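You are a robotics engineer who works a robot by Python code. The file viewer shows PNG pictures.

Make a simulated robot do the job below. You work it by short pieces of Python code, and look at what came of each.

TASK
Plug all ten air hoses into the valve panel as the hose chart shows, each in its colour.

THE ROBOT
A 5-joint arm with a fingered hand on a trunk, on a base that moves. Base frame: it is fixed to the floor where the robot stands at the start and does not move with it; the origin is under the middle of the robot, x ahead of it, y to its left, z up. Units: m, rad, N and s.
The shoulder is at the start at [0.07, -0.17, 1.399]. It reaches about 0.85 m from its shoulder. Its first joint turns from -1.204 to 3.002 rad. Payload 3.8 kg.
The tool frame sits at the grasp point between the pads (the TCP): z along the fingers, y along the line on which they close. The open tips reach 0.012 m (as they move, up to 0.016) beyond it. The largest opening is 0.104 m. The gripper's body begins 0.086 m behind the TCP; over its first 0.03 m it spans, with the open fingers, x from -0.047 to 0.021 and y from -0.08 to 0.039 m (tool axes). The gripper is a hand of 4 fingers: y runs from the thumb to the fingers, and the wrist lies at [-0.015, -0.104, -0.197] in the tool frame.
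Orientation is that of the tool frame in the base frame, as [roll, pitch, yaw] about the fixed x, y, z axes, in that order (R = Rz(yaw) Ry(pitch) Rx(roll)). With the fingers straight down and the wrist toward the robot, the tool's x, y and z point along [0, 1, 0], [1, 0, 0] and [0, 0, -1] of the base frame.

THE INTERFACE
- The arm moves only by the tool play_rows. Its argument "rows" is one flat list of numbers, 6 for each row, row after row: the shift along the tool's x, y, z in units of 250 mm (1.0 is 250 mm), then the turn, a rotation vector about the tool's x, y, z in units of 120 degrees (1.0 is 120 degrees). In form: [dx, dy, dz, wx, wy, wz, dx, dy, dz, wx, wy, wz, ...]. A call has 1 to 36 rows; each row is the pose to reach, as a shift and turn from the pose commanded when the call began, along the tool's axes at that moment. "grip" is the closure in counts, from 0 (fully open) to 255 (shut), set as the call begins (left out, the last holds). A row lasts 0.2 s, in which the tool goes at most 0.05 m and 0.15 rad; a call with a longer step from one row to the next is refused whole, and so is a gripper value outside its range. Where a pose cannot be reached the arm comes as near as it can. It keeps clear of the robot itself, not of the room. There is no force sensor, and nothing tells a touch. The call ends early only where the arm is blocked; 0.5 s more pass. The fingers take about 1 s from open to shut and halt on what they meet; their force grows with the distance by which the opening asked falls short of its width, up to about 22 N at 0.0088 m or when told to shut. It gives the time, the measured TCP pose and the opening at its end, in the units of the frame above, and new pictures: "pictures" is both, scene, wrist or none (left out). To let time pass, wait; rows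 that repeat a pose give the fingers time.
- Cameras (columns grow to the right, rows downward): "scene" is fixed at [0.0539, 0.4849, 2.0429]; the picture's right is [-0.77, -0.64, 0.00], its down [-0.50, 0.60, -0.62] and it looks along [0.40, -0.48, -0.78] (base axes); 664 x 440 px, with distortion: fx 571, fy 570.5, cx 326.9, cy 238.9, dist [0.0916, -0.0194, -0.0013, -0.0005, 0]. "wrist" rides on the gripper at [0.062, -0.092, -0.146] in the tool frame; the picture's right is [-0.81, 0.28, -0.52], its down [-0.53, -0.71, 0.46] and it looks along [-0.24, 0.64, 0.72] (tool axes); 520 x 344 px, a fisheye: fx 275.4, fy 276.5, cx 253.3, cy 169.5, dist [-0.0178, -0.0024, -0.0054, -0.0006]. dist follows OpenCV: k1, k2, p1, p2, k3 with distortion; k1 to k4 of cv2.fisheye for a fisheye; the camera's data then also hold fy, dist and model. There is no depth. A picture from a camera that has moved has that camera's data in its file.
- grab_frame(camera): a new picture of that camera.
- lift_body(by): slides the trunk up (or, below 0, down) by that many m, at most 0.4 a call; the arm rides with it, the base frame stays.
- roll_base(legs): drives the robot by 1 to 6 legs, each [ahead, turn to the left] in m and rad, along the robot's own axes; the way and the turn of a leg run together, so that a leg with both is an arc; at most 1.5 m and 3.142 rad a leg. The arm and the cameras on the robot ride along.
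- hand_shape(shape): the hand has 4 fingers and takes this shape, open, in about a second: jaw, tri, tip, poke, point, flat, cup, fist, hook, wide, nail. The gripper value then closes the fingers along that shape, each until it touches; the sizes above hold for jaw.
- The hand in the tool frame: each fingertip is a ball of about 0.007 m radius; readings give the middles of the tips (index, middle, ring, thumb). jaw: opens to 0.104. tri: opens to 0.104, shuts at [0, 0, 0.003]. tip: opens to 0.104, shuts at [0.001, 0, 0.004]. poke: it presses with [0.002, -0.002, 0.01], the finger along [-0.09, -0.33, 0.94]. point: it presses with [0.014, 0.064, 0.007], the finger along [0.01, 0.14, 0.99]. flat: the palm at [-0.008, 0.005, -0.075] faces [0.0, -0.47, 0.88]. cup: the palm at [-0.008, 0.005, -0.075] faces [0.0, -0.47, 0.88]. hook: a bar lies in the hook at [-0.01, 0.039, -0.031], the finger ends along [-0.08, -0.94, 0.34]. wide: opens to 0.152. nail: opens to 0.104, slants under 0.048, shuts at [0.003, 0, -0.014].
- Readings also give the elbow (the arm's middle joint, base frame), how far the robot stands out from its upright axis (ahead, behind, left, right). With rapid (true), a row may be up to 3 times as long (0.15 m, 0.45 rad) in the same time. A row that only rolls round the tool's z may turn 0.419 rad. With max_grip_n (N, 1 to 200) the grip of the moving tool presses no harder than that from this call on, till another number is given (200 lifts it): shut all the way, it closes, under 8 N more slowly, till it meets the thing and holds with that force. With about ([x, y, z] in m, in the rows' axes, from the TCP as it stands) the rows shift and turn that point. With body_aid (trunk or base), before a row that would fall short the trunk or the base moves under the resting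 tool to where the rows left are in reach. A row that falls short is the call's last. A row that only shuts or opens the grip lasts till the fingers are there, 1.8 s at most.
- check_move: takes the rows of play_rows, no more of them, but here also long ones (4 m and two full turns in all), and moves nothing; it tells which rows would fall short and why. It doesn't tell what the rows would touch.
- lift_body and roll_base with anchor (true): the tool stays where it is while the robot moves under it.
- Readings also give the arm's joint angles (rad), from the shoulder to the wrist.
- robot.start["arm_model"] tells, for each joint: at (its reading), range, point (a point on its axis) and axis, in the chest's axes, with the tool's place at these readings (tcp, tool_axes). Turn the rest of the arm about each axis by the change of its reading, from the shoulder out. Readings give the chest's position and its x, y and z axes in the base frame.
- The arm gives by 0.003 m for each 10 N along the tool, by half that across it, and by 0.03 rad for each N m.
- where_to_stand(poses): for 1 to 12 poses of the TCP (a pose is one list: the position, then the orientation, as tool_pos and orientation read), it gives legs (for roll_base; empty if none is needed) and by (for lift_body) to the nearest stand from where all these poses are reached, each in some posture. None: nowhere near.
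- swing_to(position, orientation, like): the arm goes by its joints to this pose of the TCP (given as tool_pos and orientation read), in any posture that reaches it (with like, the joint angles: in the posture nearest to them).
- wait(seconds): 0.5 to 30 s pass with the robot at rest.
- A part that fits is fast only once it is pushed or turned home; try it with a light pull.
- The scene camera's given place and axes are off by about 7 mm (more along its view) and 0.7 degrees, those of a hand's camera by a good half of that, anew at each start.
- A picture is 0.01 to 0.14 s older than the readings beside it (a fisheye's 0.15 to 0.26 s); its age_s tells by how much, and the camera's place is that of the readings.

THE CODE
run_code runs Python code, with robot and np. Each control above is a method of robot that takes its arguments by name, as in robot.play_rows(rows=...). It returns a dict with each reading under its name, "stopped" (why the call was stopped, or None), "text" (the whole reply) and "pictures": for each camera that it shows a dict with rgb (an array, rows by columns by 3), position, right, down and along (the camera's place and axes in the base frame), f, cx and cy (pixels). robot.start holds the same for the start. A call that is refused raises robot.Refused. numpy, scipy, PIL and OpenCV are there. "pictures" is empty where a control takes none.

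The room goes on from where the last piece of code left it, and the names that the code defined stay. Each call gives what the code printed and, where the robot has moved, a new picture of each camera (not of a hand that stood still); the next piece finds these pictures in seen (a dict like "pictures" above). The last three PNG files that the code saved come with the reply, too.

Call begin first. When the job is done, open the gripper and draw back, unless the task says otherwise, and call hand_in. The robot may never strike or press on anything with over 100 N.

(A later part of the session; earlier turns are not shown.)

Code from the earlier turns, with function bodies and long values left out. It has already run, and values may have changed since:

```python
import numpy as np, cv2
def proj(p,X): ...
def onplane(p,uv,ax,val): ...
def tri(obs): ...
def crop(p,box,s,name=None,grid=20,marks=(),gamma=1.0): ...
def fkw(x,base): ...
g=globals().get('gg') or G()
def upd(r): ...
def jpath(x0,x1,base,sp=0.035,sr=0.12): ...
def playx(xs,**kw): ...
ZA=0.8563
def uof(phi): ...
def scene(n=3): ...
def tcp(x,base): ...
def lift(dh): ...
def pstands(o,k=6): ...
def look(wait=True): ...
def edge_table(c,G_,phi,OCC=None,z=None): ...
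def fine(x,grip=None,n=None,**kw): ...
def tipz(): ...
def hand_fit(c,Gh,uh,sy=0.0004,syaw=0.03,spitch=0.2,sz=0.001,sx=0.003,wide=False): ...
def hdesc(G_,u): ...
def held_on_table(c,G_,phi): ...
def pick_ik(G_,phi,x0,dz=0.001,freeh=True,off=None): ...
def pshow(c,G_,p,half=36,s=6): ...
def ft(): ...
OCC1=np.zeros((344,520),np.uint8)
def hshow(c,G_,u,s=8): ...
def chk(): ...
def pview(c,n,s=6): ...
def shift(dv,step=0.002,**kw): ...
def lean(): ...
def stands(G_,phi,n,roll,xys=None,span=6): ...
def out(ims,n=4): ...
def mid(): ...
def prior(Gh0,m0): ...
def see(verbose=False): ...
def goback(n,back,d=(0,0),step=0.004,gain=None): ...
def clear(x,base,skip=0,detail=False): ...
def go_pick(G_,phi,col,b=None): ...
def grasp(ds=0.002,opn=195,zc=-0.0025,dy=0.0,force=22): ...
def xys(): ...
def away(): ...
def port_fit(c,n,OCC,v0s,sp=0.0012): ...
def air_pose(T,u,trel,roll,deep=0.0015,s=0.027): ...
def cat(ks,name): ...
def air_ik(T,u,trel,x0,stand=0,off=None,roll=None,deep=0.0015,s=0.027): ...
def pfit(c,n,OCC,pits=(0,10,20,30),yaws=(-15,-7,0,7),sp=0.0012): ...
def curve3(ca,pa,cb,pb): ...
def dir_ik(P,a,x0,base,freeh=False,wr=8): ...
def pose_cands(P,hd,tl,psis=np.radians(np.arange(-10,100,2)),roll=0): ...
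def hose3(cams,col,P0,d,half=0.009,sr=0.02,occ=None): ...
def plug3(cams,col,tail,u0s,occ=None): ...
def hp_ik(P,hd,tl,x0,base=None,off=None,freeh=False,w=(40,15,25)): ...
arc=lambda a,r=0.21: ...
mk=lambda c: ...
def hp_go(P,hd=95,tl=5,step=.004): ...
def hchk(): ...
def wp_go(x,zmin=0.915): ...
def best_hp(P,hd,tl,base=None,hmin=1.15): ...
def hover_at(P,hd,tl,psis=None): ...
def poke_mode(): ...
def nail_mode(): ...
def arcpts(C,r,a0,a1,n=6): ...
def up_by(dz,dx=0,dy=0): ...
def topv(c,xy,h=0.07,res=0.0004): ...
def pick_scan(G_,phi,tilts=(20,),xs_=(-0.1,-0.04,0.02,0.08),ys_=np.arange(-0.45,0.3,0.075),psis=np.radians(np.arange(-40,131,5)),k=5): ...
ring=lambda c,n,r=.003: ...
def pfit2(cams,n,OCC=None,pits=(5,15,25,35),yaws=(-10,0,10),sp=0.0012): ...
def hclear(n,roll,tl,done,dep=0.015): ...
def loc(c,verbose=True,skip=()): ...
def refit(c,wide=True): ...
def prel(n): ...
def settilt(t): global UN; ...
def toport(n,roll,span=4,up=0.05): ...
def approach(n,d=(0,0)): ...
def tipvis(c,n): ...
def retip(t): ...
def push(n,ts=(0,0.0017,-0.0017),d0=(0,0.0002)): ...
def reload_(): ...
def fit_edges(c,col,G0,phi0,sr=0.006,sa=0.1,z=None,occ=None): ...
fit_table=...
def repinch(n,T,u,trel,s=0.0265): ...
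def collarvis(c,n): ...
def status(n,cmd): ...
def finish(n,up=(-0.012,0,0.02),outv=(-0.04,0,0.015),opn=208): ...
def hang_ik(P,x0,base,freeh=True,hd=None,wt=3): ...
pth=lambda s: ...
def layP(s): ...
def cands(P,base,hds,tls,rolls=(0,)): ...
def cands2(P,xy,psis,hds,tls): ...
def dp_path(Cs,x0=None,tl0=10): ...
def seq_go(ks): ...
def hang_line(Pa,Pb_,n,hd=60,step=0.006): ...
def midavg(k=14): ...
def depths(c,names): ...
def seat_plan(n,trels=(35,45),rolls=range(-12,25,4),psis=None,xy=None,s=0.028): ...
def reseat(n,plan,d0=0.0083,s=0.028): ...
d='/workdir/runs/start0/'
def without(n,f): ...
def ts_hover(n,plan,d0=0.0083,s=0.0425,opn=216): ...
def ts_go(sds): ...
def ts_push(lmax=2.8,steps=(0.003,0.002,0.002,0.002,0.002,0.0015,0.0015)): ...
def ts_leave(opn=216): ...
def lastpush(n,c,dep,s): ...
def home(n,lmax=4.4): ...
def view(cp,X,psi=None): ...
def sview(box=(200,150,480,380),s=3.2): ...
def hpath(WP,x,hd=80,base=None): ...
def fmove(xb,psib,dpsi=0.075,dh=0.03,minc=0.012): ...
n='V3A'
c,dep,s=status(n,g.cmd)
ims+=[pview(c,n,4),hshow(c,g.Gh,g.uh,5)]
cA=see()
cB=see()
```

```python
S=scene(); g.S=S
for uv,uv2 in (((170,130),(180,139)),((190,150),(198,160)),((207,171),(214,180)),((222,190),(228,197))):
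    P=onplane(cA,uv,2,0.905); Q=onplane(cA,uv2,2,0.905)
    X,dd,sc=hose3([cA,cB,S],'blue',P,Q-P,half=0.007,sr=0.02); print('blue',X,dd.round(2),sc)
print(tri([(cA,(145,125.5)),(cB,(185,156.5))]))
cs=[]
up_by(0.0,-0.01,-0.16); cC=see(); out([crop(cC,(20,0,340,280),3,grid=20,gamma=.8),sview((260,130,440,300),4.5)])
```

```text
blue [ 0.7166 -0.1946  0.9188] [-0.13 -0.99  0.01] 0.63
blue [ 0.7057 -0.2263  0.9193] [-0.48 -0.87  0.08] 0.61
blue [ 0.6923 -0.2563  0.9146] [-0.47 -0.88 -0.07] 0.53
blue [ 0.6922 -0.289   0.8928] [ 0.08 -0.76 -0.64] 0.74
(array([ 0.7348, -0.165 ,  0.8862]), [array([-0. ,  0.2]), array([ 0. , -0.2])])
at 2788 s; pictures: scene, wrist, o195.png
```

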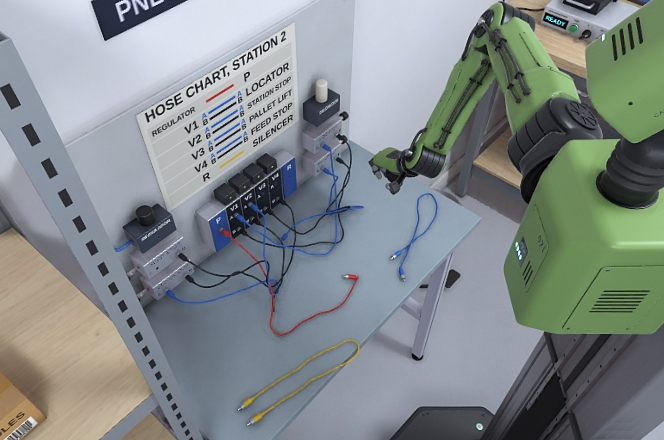

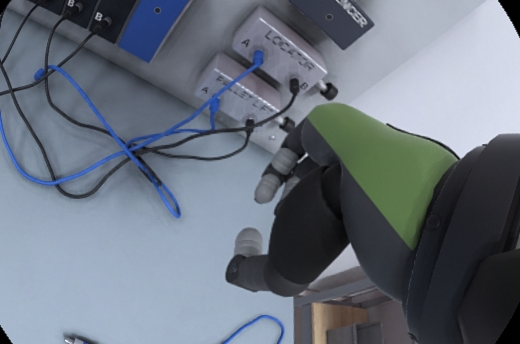

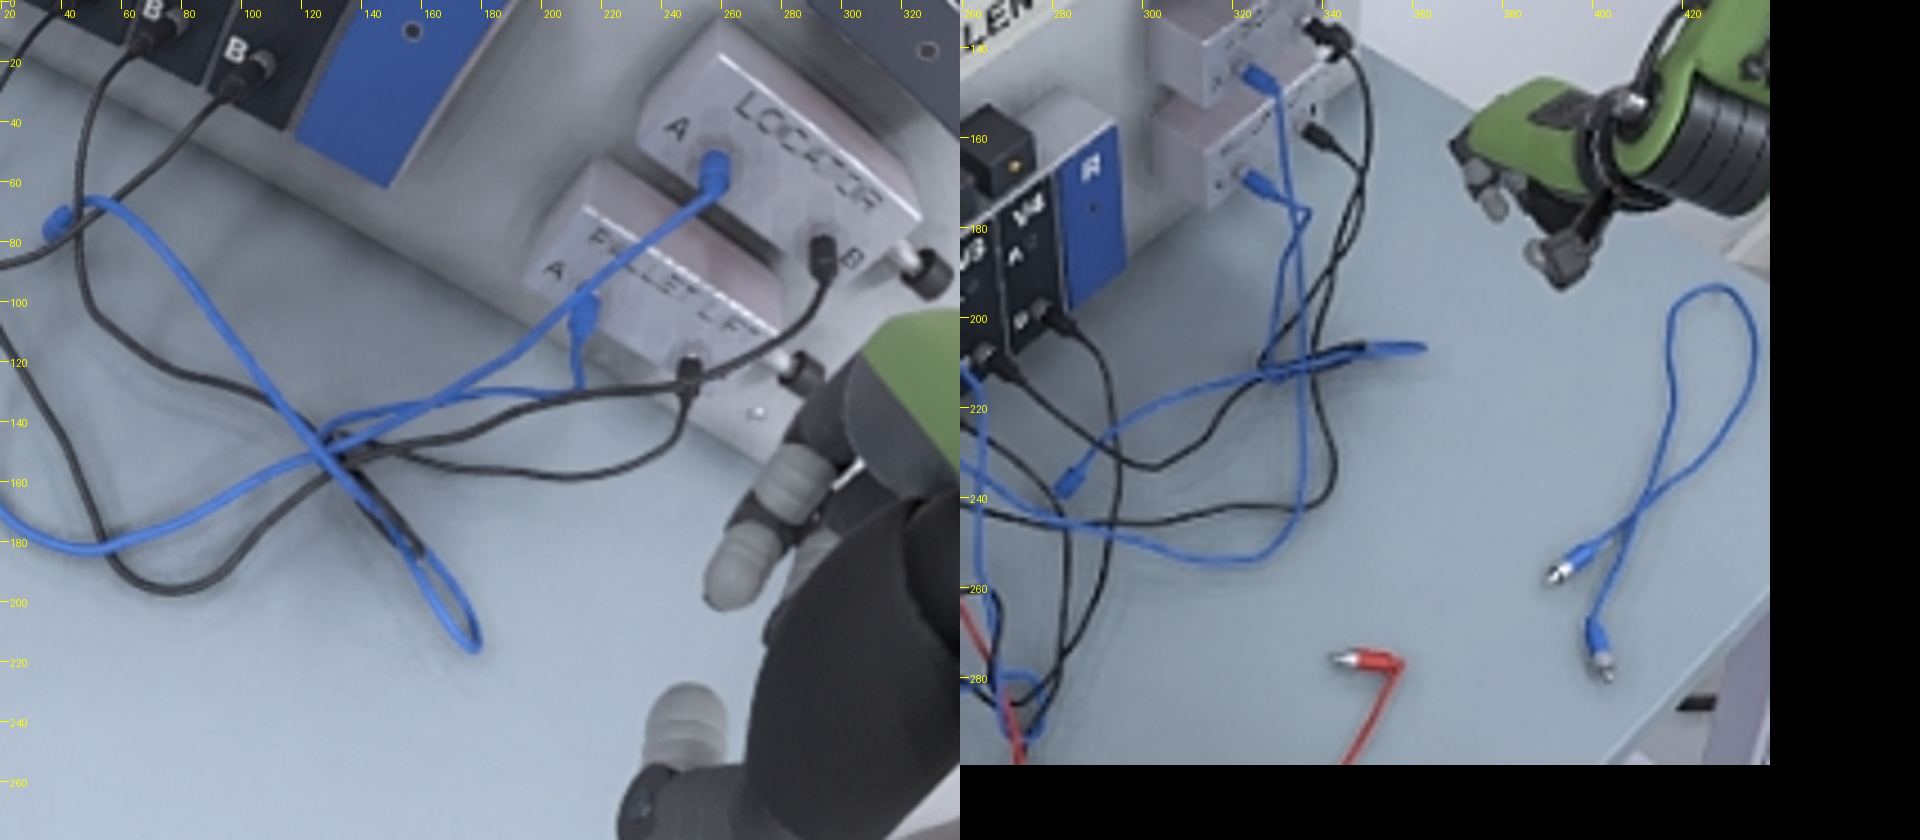

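```python
X,dd,sc=hose3([cA,cB,cC,S],'blue',(0.70,-0.237,0.918),(-.47,-.88,0),half=0.009,sr=0.008); print(X,dd,sc); HP_=X.copy()
upd(robot.play_rows(rows=[0]*6,grip=208))
hover_at(HP_+[-0.01,0,0.06],62,5,psis=g.base[2]+np.array([-.2,-.1,0,.1])); see()
print(hp_go(HP_+[0,0,0.02],62,5,step=.008)); c=see(); ims=[crop(c,(180,140,310,270),3.6,grid=20,gamma=.8,marks=[proj(c,HP_)])]
hp_go(HP_-[0,0,0.0015],62,5,step=.004); c=see(); ims.append(crop(c,(180,140,310,270),3.6,grid=20,gamma=.8,marks=[proj(c,HP_)])); print(clear(g.x,g.base)); out(ims)
```

```text
[ 0.6982 -0.236   0.9215] [-0.5088 -0.8604  0.0293] 0.67
hover 0.61 [ 0.04  0.56  1.62 -1.31  1.2   1.45] [ 0. -0. -0. -0.]
move atllta clear 0.064 box [ 0.6  -0.38  0.98] [ 0.69 -0.24  1.01]
[ 0.   0.6 -3.4  1.4]
0.04879438017034679
at 2800 s; pictures: scene, wrist, o196.png
```

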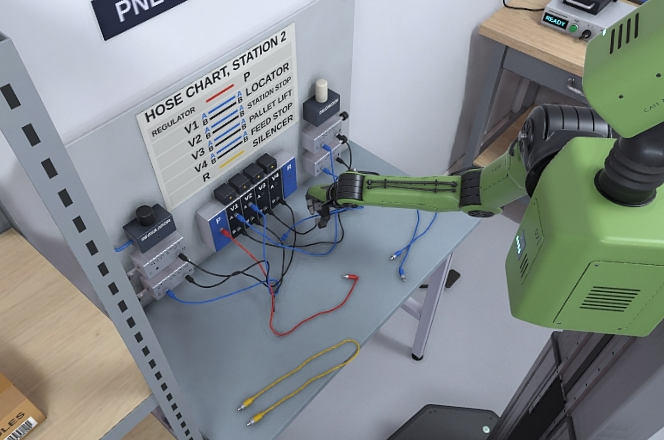

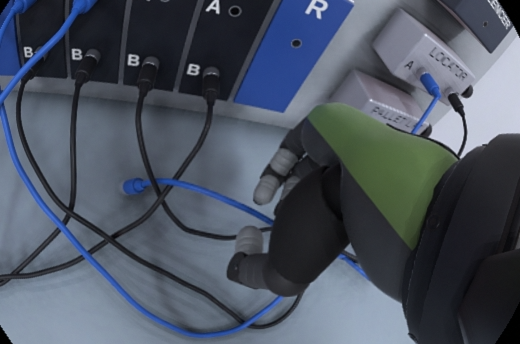

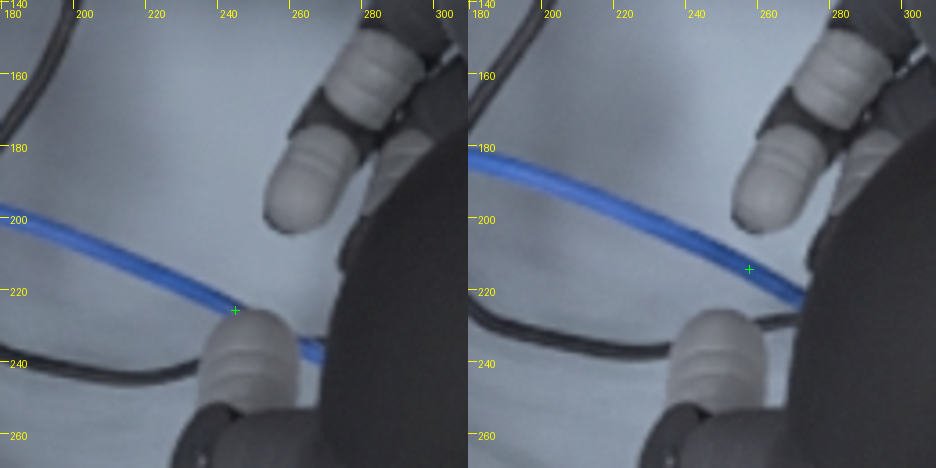

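```python
upd(robot.play_rows(rows=[0]*6*5,grip=255,max_grip_n=8)); print(ft()); see(); ims=[]
for dv in ((-0.015,-0.03,0.008),(-0.035,-0.06,0.02),(-0.055,-0.085,0.05)):
    print(hp_go(HP_+dv,62,5,step=.005)); c=see(); ims.append(crop(c,(60,60,320,320),2.2,grid=20,gamma=.8))
print(ft()); out(ims)
```

```text
idx [  4.6   4.9 -12.9] th [  2.9  -9.3 -14.7] gap 14.4
[ 0.   0.2 -1.2  0.5]
[ 0.  -0.6  3.2 -1.1]
[ 0.  -1.5 10.4 -2.8]
idx [  4.6   4.9 -12.9] th [  2.9  -9.3 -14.7] gap 14.4
at 2810 s; pictures: scene, wrist, o197.png
```

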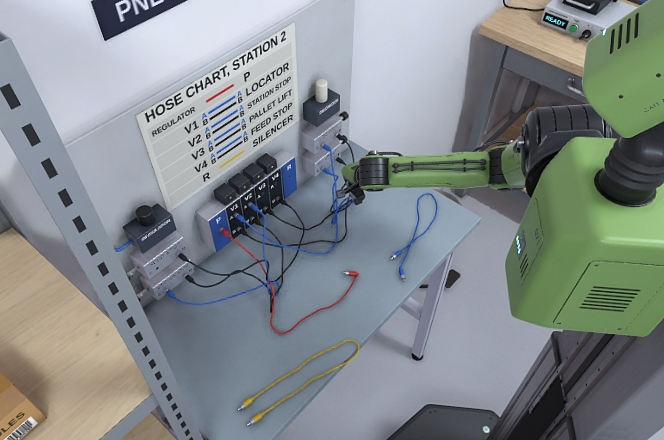

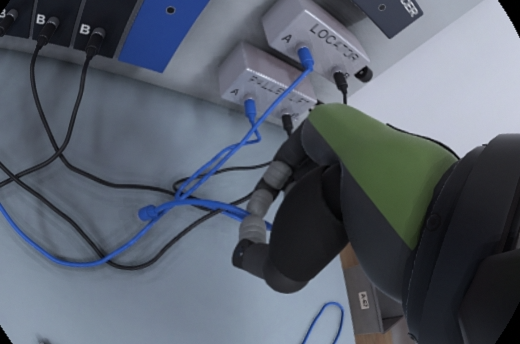

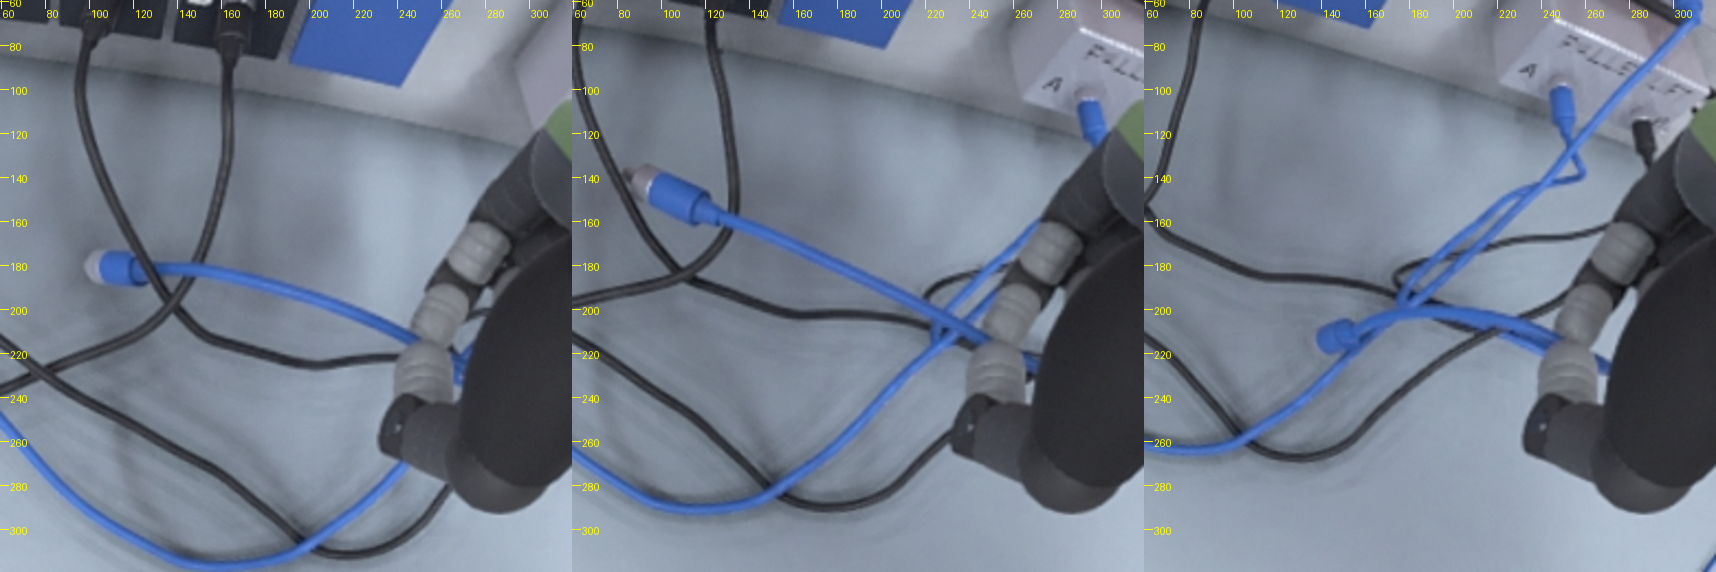

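```python
for P in ((0.63,-0.325,1.015),(0.57,-0.33,1.015),(0.535,-0.335,0.99)): print(hp_go(P,62,5,step=.007))
upd(robot.wait(seconds=1)); c=see(); print(ft(),g.x.round(2),clear(g.x,g.base)); out([crop(c,(60,100,320,344),2.5,grid=20,gamma=.8),sview((280,170,440,320),4)])
```

```text
[ 0.  -1.7 16.7 -3.7]
[ 0.  -1.6 16.8 -3.7]
[ 1.1 -1.9 15.2  8.3]
idx [  4.6   4.9 -12.9] th [  2.9  -9.3 -14.7] gap 14.4 [-0.62  0.87  2.48 -1.97  1.34  1.45] 0.061881205393992875
at 2821 s; pictures: scene, wrist, o198.png
```

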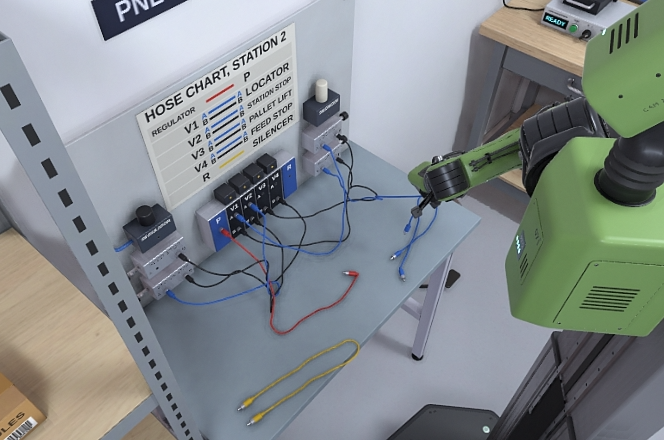

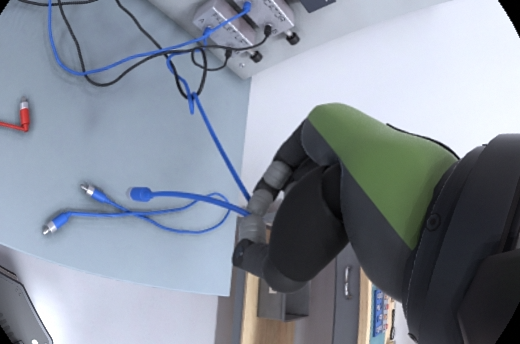

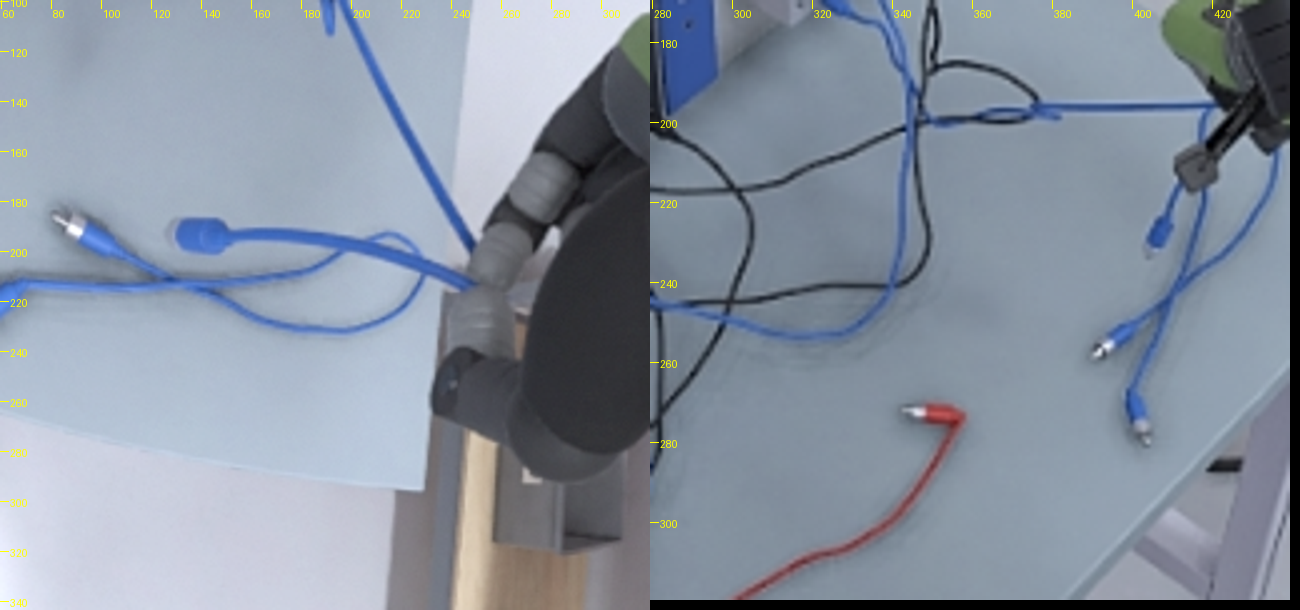

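```python
lib50='''
_look0=globals().get('_look0') or look
def look(wait=True):
    c=_look0(wait); g.xseen=g.x.copy(); g.bseen=g.base.copy(); return c
def offs():
    pm,Rm=fkw(g.xseen,g.bseen); return g.pe-pm,g.Re@Rm.T
'''
open(d+'lib50.py','w').write(lib50); exec(lib50); see(); print(tcp(g.x,g.base))
for P in ((0.49,-0.335,1.01),(0.535,-0.325,0.995)): print(hp_go(P,62,5,step=.007))
upd(robot.wait(seconds=1)); c=see(); print(ft(),tcp(g.x,g.base)); out([crop(c,(60,20,340,300),2.5,grid=20,gamma=.8),sview((280,160,440,310),4.5)])
```

```text
[ 0.4465 -0.3478  1.077 ]
[ 0.   0.4  1.9 -0.2]
[ 0.  -0.8 -2.9  0. ]
idx [  4.6   4.9 -12.9] th [  2.9  -9.3 -14.7] gap 14.4 [ 0.5321 -0.3259  0.9964]
at 2829 s; pictures: scene, wrist, o199.png
```

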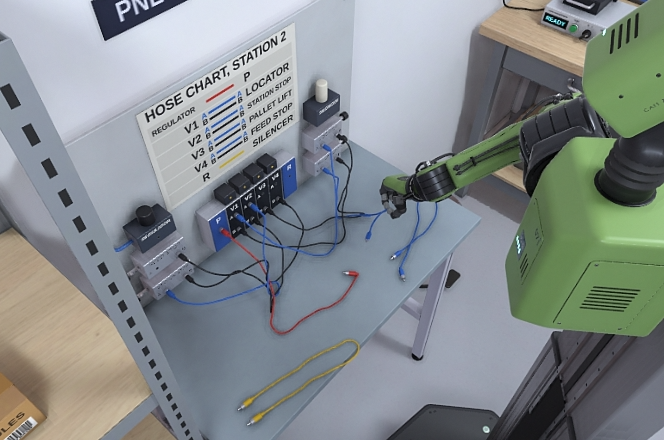

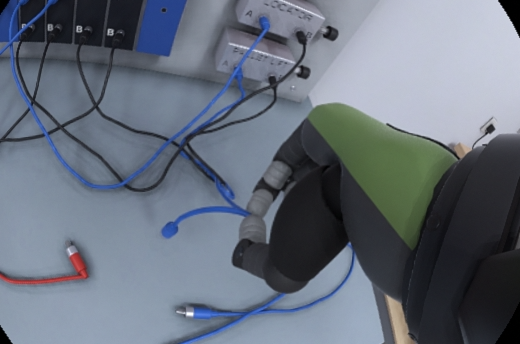

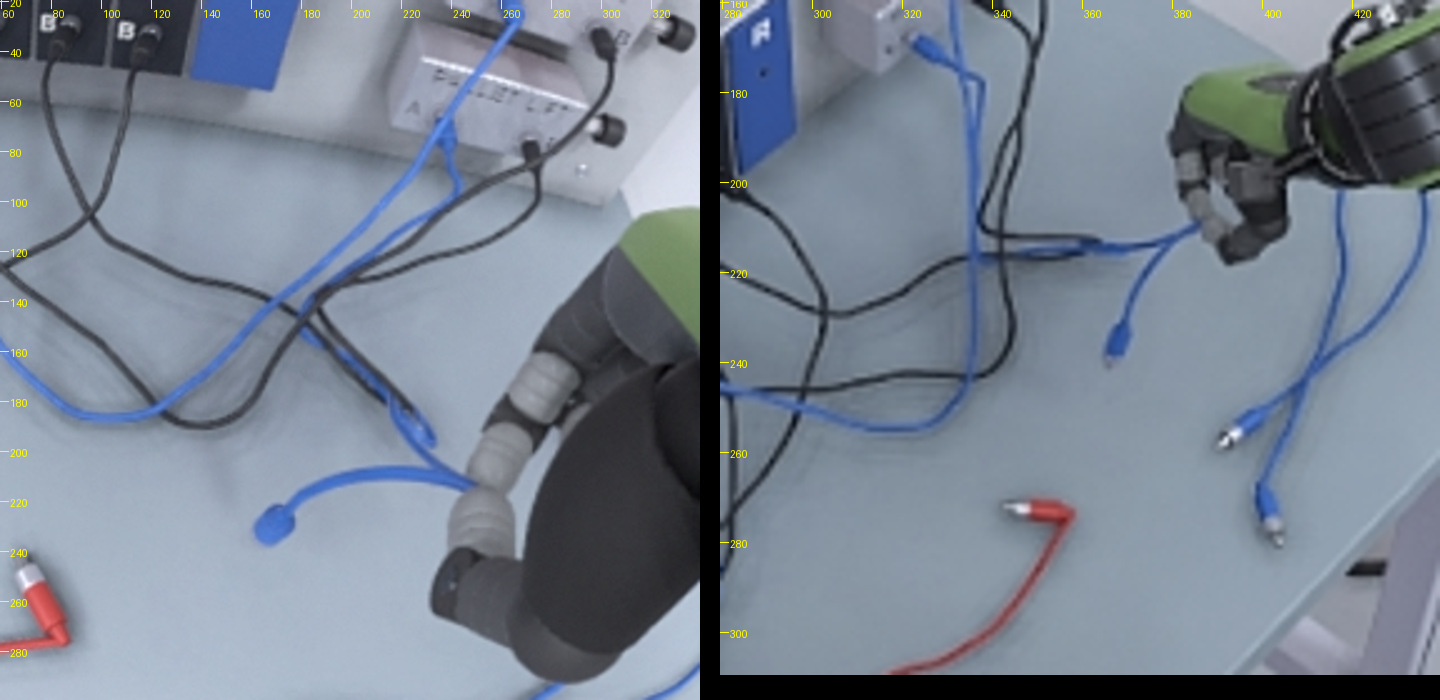

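```python
for P in ((0.535,-0.32,0.968),(0.522,-0.343,0.945),(0.51,-0.362,0.91),(0.508,-0.366,0.885)): print(hp_go(P,58,5,step=.005))
c=see(); print(ft()); out([crop(c,(60,60,340,320),2.5,grid=20,gamma=.8),sview((300,170,440,300),4.5)])
```

```text
[0.  1.1 0.4 0.7]
[0.  2.1 2.1 0.9]
[0.  4.  3.4 1.6]
[0.1 5.2 2.9 2.8]
idx [  4.6   4.9 -12.9] th [  2.9  -9.3 -14.7] gap 14.4
at 2837 s; pictures: scene, wrist, o200.png
```

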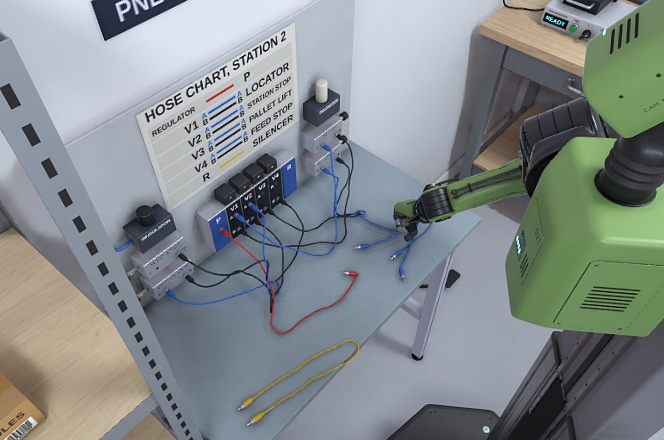

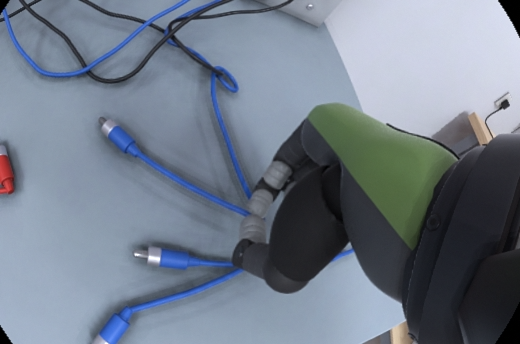

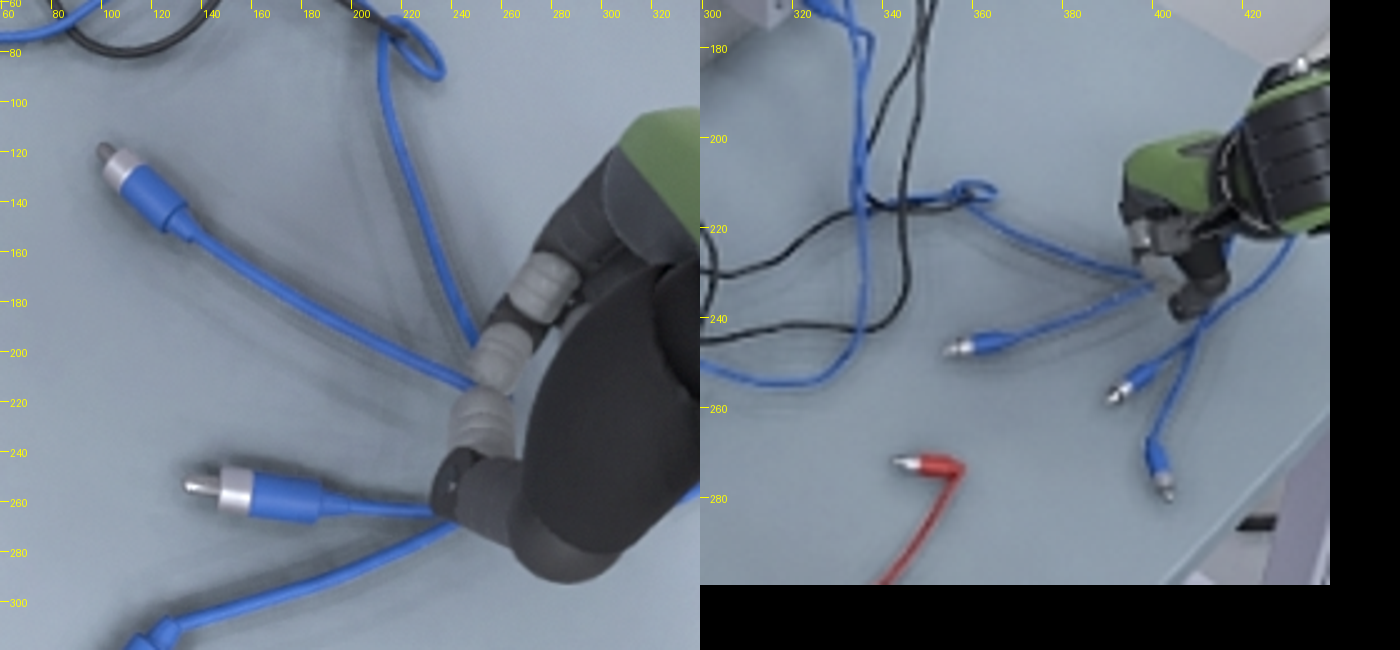

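```python
hp_go((0.512,-0.362,0.866),58,5,step=.004); upd(robot.play_rows(rows=[0]*6*3,grip=200,max_grip_n=200)); hp_go((0.512,-0.362,0.90),58,5,step=.006); hp_go((0.54,-0.35,0.96),58,5,step=.012); c=see()
out([topv(c,(0.55,-0.31),h=0.10,res=0.0003),sview((300,170,440,300),4.5)])
```

```text
at 2844 s; pictures: scene, wrist, o201.png
```

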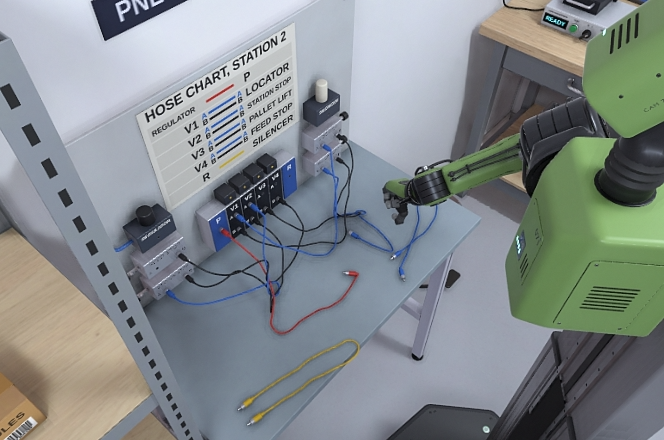

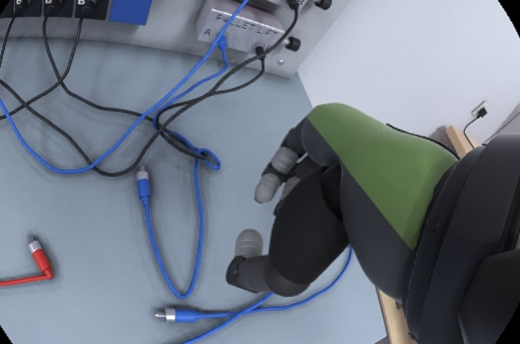

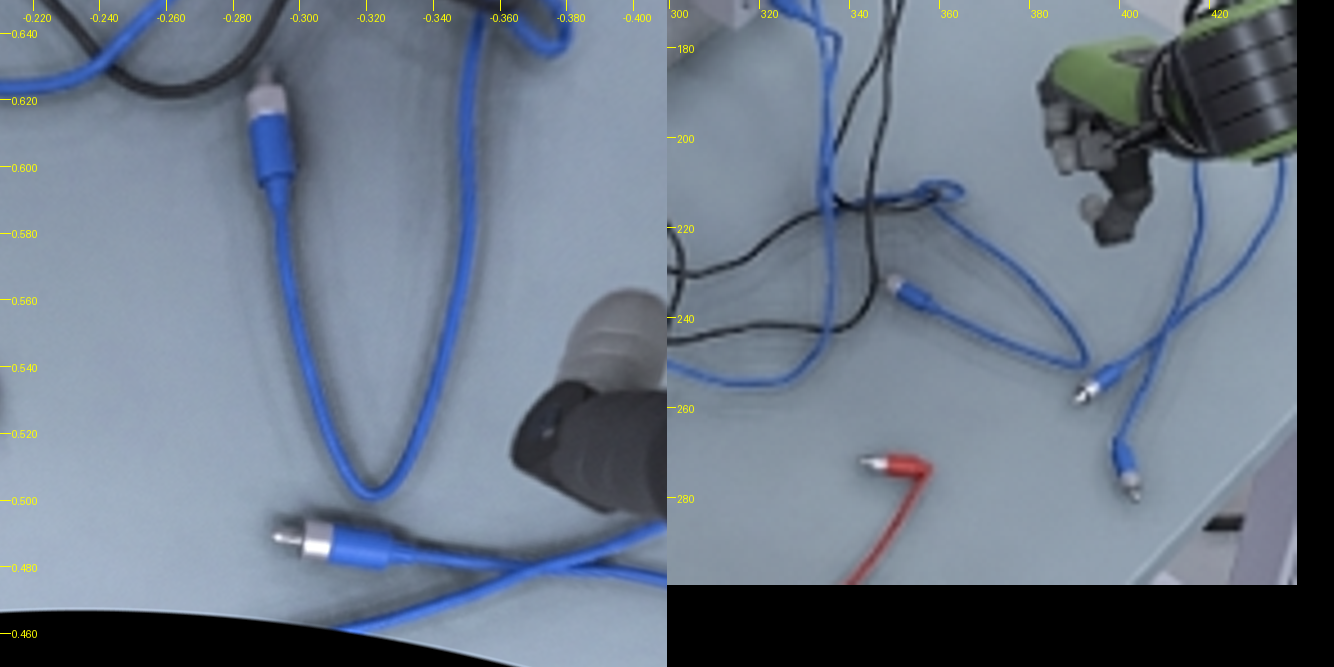

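```python
src=open(d+'lib35.py').read(); i=src.index('def grasp('); j=src.index('def place(')
gs=src[i:j].replace("force=22):","force=15,back=0):").replace("    lift(0.008); lift(0.014); upd(","    if back: playx(jpath(g.x,pick_ik(Gg-back*uof(p3),t3,g.x,dz=0.004,freeh=False,off=offs())[0],g.base,.006,.05))\n    lift(0.008); lift(0.014); upd(")
cs=open(d+'lib41.py').read().replace("upd(robot.play_rows(rows=[0]*6,grip=255,max_grip_n=200)); c=see(True)","c=see(True)")
lib51=gs+cs; open(d+'lib51.py','w').write(lib51); exec(lib51)
G1,p1=fit_table(c,'blue',(0.607,-0.292),np.radians(7),sr=0.004,occ=OCC1); pk=(*edge_table(c,G1,p1,OCC1),'blue'); print(pk[0],np.degrees(pk[1]))
o=stands(*pk[:2],'V3A',12,xys(),span=3); pstands(o); print(g.base)
```

```text
[ 0.6043 -0.2916  0.8563] 6.793182423683535
1.73 [ 0.05 -0.15  0.87] 0.83 [-0.39  0.69  1.69 -1.6   2.62  1.38] [ 0.44  0.6   1.14 -1.66  2.3   1.43] 12
1.78 [ 0.05 -0.15  0.87] 0.83 [-0.39  0.69  1.69 -1.6   2.62  1.38] [ 0.43  0.6   1.13 -1.65  2.3   1.44] 12
2.02 [ 0.05 -0.07  0.74] 0.7 [-0.39  0.73  1.66 -1.49  2.53  1.38] [ 0.44  0.6   1.19 -1.65  2.18  1.42] 12
2.08 [0.05 0.   0.65] 0.57 [-0.39  0.75  1.49 -1.26  2.47  1.4 ] [ 0.5   0.6   1.24 -1.67  2.04  1.38] 12
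2.1 [0.09 0.08 0.48] 0.44 [-0.41  0.79  1.55 -1.19  2.37  1.39] [ 0.4   0.56  1.25 -1.55  1.99  1.42] 12
2.17 [0.05 0.08 0.52] 0.48 [-0.29  0.76  1.34 -1.1   2.31  1.41] [ 0.52  0.59  1.06 -1.48  1.96  1.42] 12
[ 0.0493 -0.1514  0.603 ]
at 2844 s; pictures: none, as the robot has not moved
```

```python
ims=[go_pick(*pk,o[0][1])]; out(ims+[crop(g.c,(100,120,330,300),2.5,grid=20,gamma=.8)]); print(g.base,g.x.round(2))
```

```text
move taltal clear 0.089 box [ 0.55 -0.32  0.95] [ 0.57 -0.25  1.03]
plug [ 0.6638 -0.3797  0.8563] 81.0 moved [ 59.5 -88.1   0. ]
[ 0.052  -0.1506  0.873 ] [-0.49  0.68  1.79 -1.61  2.68  1.42]
at 2859 s; pictures: scene, wrist, o202.png
```

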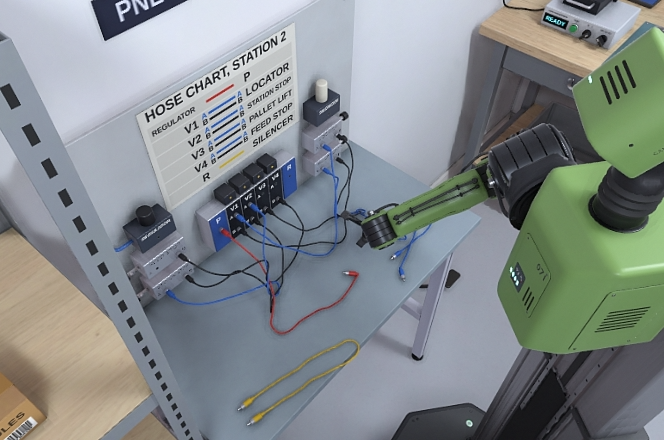

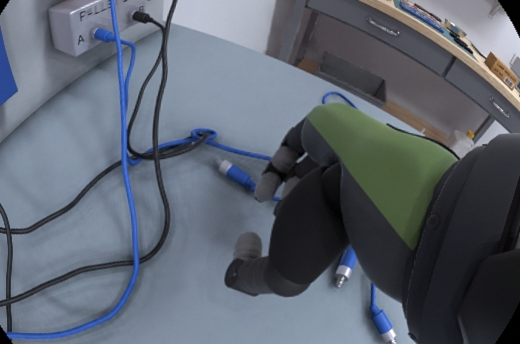

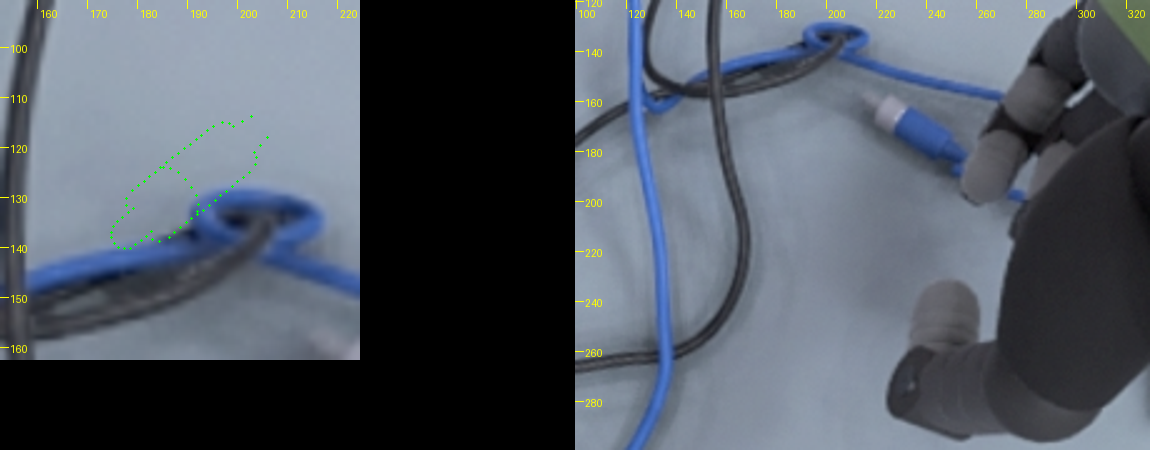

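```python
P=onplane(g.c,(238,175),2,ZA); print(P); up_by(0.005,-0.012,-0.035); upd(robot.wait(seconds=3)); c=see()
G1,p1=fit_table(c,'blue',P[:2],np.radians(-10),sr=0.006,occ=OCC1); G2,p2=edge_table(c,G1,p1,OCC1); print(G2,np.degrees(p2))
out([topv(c,(0.6,-0.335),h=0.07,res=0.00025),pshow(c,G2,p2),sview((300,170,440,300),4)])
```

```text
[ 0.5999 -0.3477  0.8563]
[ 0.6008 -0.3445  0.8563] -11.1777266686008
at 2864 s; pictures: scene, wrist, o203.png
```

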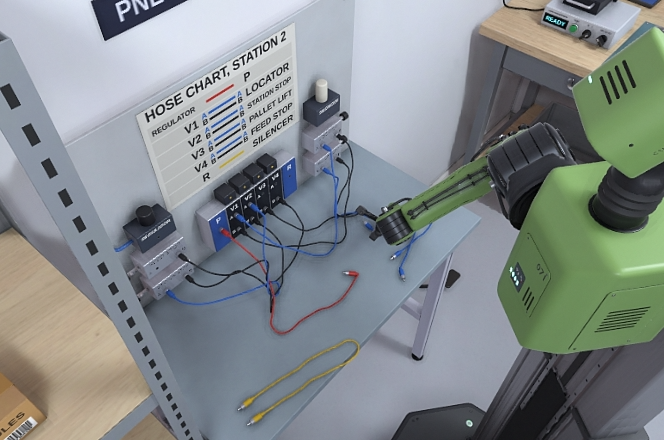

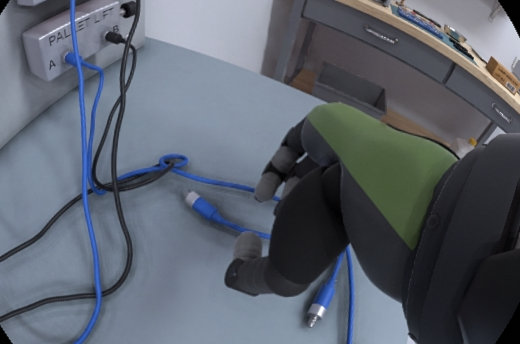

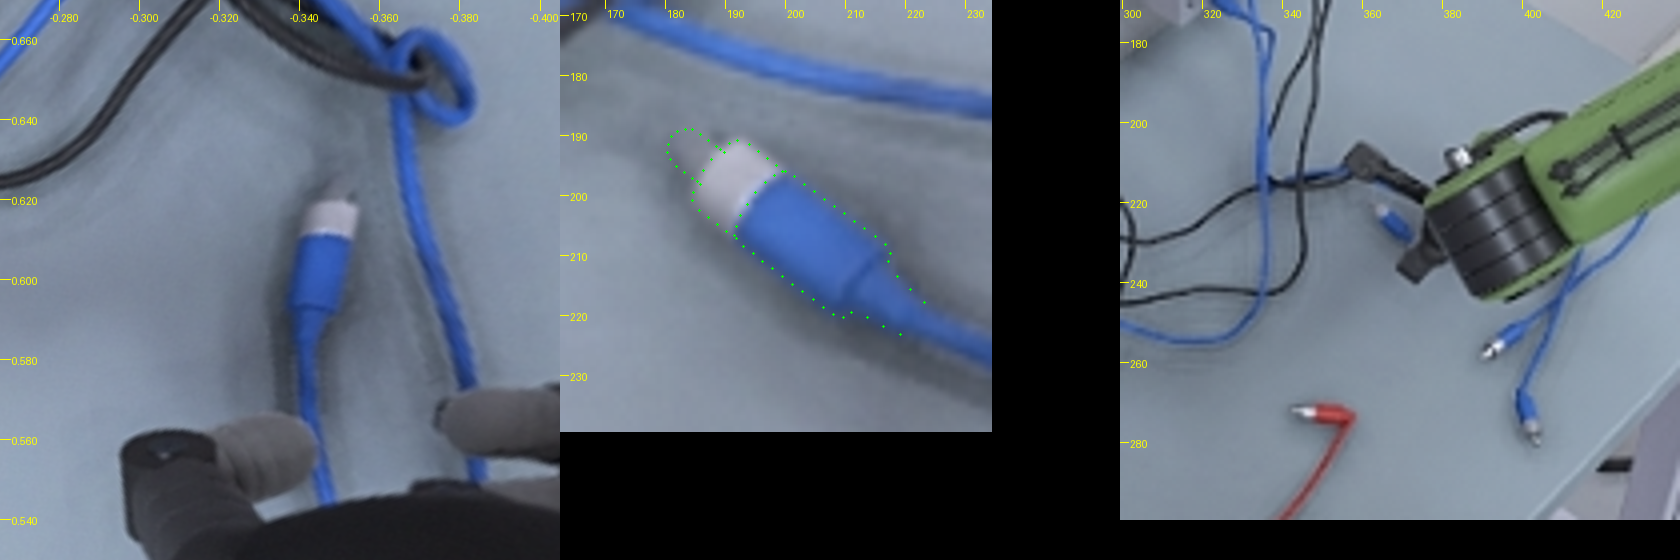

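```python
pk=(G2,p2,'blue'); o=stands(*pk[:2],'V3A',12,[tuple(g.base[:2])],span=3); pstands(o)
ims=[go_pick(*pk,o[0][1])]
if np.linalg.norm(g.pk[0]-G2)<0.005: ims+=grasp(ds=0.001,opn=207)
out(ims)
```

```text
1.63 [ 0.05 -0.15  0.83] 0.83 [-0.24  0.6   1.37 -1.55  2.74  1.44] [ 0.43  0.6   1.14 -1.65  2.3   1.44] 12
move lat clear 0.097 box [ 0.56 -0.34  0.96] [ 0.58 -0.32  1.09]
plug [ 0.601  -0.3453  0.8563] -11.2 moved [ 0.1 -0.8  0. ]
refit [-0.3 -0.5  0. ] 0.9
down [ 0.  -0.   0.   0.1  1.7 -0.1] [0.8573, 0.858]
shut idx [  3.9  12.  -15.7] th [  3.2  -9.9 -17.5] gap 22.0 G [  2.9   0.3 -13.9] tilt 19.4 yaw -5.1 tip [27.4 -2.1 -5.3]
priors [  3.6  -0.5 -12.2] [  3.6  -0.8 -12.2]
up idx [  6.2  10.2 -13.6] th [  2.3  -9.6 -16.2] gap 20.3 G [  3.1  -1.  -11.3] tilt 13.7 yaw -5.2 tip [28.3 -3.4 -5.2]
at 2882 s; pictures: scene, wrist, o204.png
```

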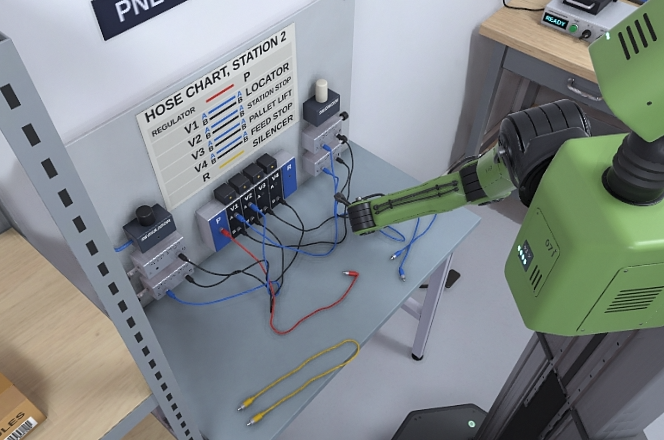

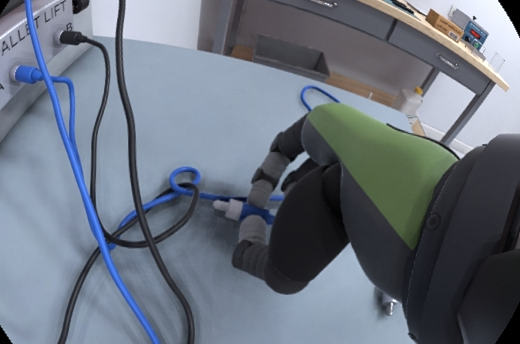

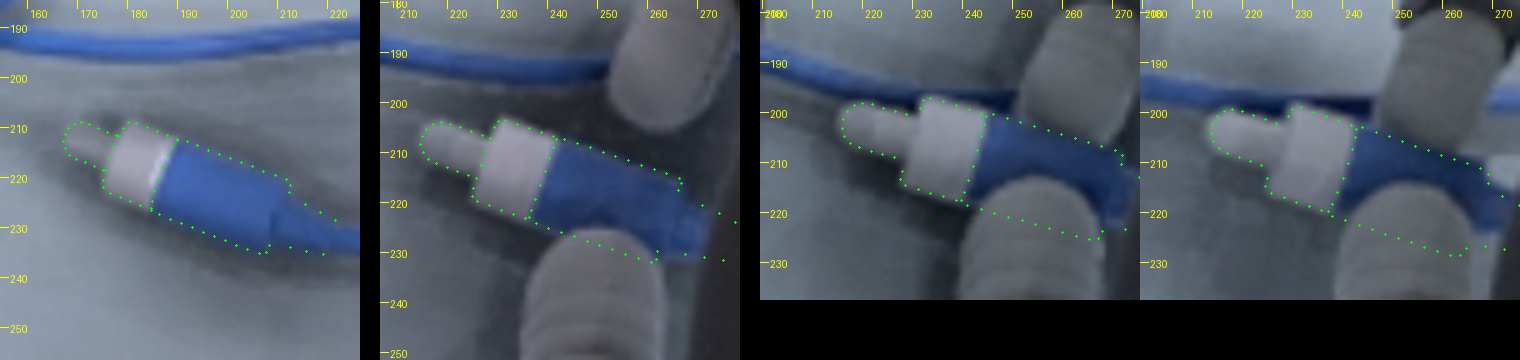

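```python
lift(0.02); c=see(); im=refit(c); print(ft()); out([im,crop(c,(140,140,320,280),3.5,grid=20,gamma=.7)])
```

```text
hand G [  3.8  -2.3 -13.4] tilt 20.0 yaw 0.5 tip [28.3 -2.1 -4.5]
idx [  6.2  10.2 -13.6] th [  2.8  -9.4 -15.1] gap 19.9
at 2883 s; pictures: scene, wrist, o205.png
```

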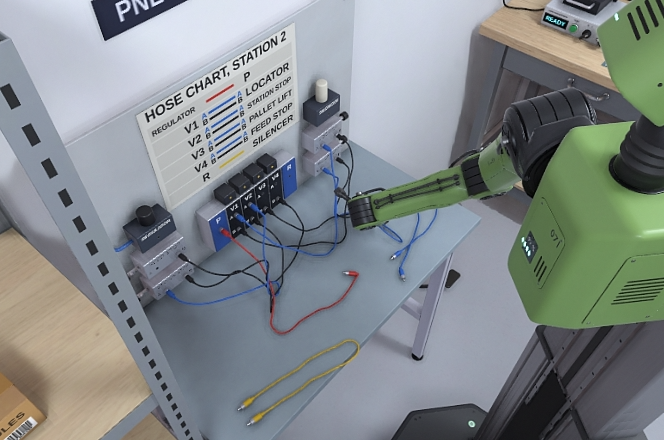

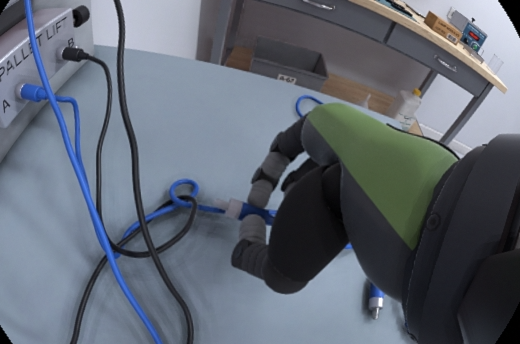

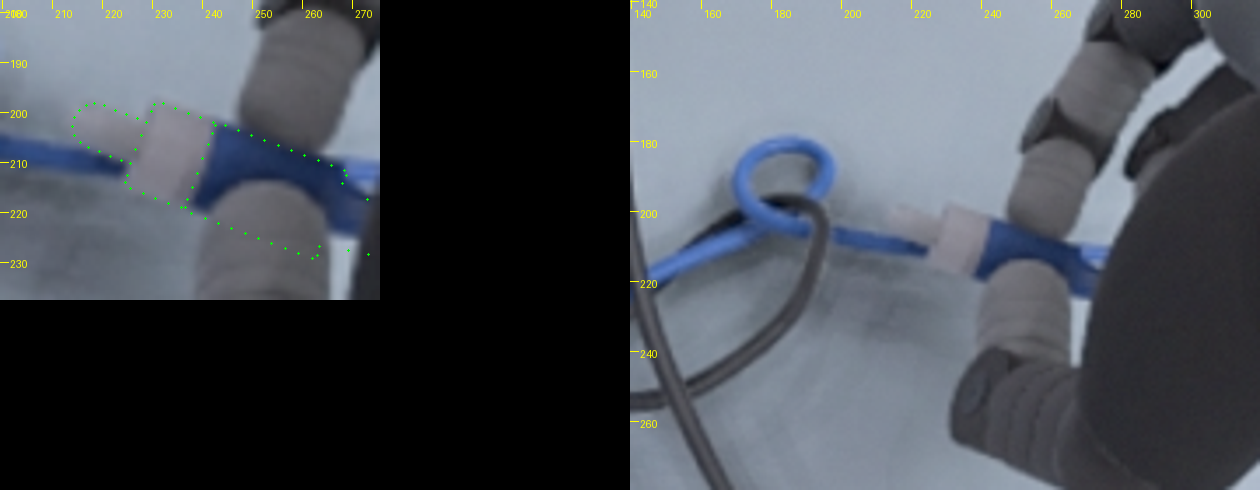

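```python
lib52='''
def regrip(G_,phi,opn=212,force=15,zc=-0.0025):
    G_=np.array([G_[0],G_[1],ZA]); look(); g.sp,g.sr=0.02,0.09
    x,e=pick_ik(G_,phi,np.r_[g.x[:5],g.x[5]-(tcp(g.x,g.base)[2]-ZA)],dz=0,off=offs()); print(e.round(1))
    playx(jpath(g.x,np.r_[x[:5],g.x[5]],g.base,0.01,0.06)); lift(x[5]+0.006-g.x[5]); look()
    fine(pick_ik(G_,phi,g.x,dz=0.003,freeh=False,off=offs())[0]); g.hold=False; upd(robot.play_rows(rows=[0]*6*2,grip=opn)); c=look()
    G3,p3=fit_table(c,g.pk[2],G_,phi,sr=0.004,sa=.15,occ=OCC1); G3,p3=edge_table(c,G3,p3,OCC1); print('lies',((G3-G_)*1000).round(1),np.degrees(p3-phi).round(1)); ims=[pshow(c,G3,p3,s=5)]
    if np.linalg.norm(G3-G_)>0.008 or abs(p3-phi)>0.25: out(ims); raise Exception('plug moved')
    Gg=G3-0.001*uof(p3); x2,e2=pick_ik(Gg,p3,g.x,dz=zc,freeh=False,off=offs()); fine(x2); look(); print('down',e2.round(1),tipz())
    upd(robot.play_rows(rows=[0]*6*4,grip=255,max_grip_n=10)); cg=look(); m0=mid()
    Gh0,uh0=held_on_table(cg,G3,p3); print('shut',ft(),hdesc(Gh0,uh0)); ims.append(hshow(cg,Gh0,uh0,5))
    lift(0.008); lift(0.014); upd(robot.play_rows(rows=[0]*6*2,grip=255,max_grip_n=force)); c=look()
    g.G0=prior(Gh0,m0); g.u0=uh0; g.Gh,g.uh=hand_fit(c,g.G0,uh0); print('up',ft(),hdesc(g.Gh,g.uh)); ims.append(hshow(c,g.Gh,g.uh,5))
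    g.hold=True; chk(); g.G0,g.u0=g.Gh.copy(),g.uh.copy(); return ims
'''
open(d+'lib52.py','w').write(lib52); exec(lib52)
ims=regrip((0.588,-0.315),np.radians(-5)); out(ims)
```

```text
[ 0. -0.  0.  0.  0. -0.]
lies [ 3.8 -2.   0. ] 15.3
Traceback (most recent call last):
  File "code327", line 17, in <module>
    ims=regrip((0.588,-0.315),np.radians(-5)); out(ims)
Exception: plug moved
at 2890 s; pictures: scene, wrist, o206.png
```

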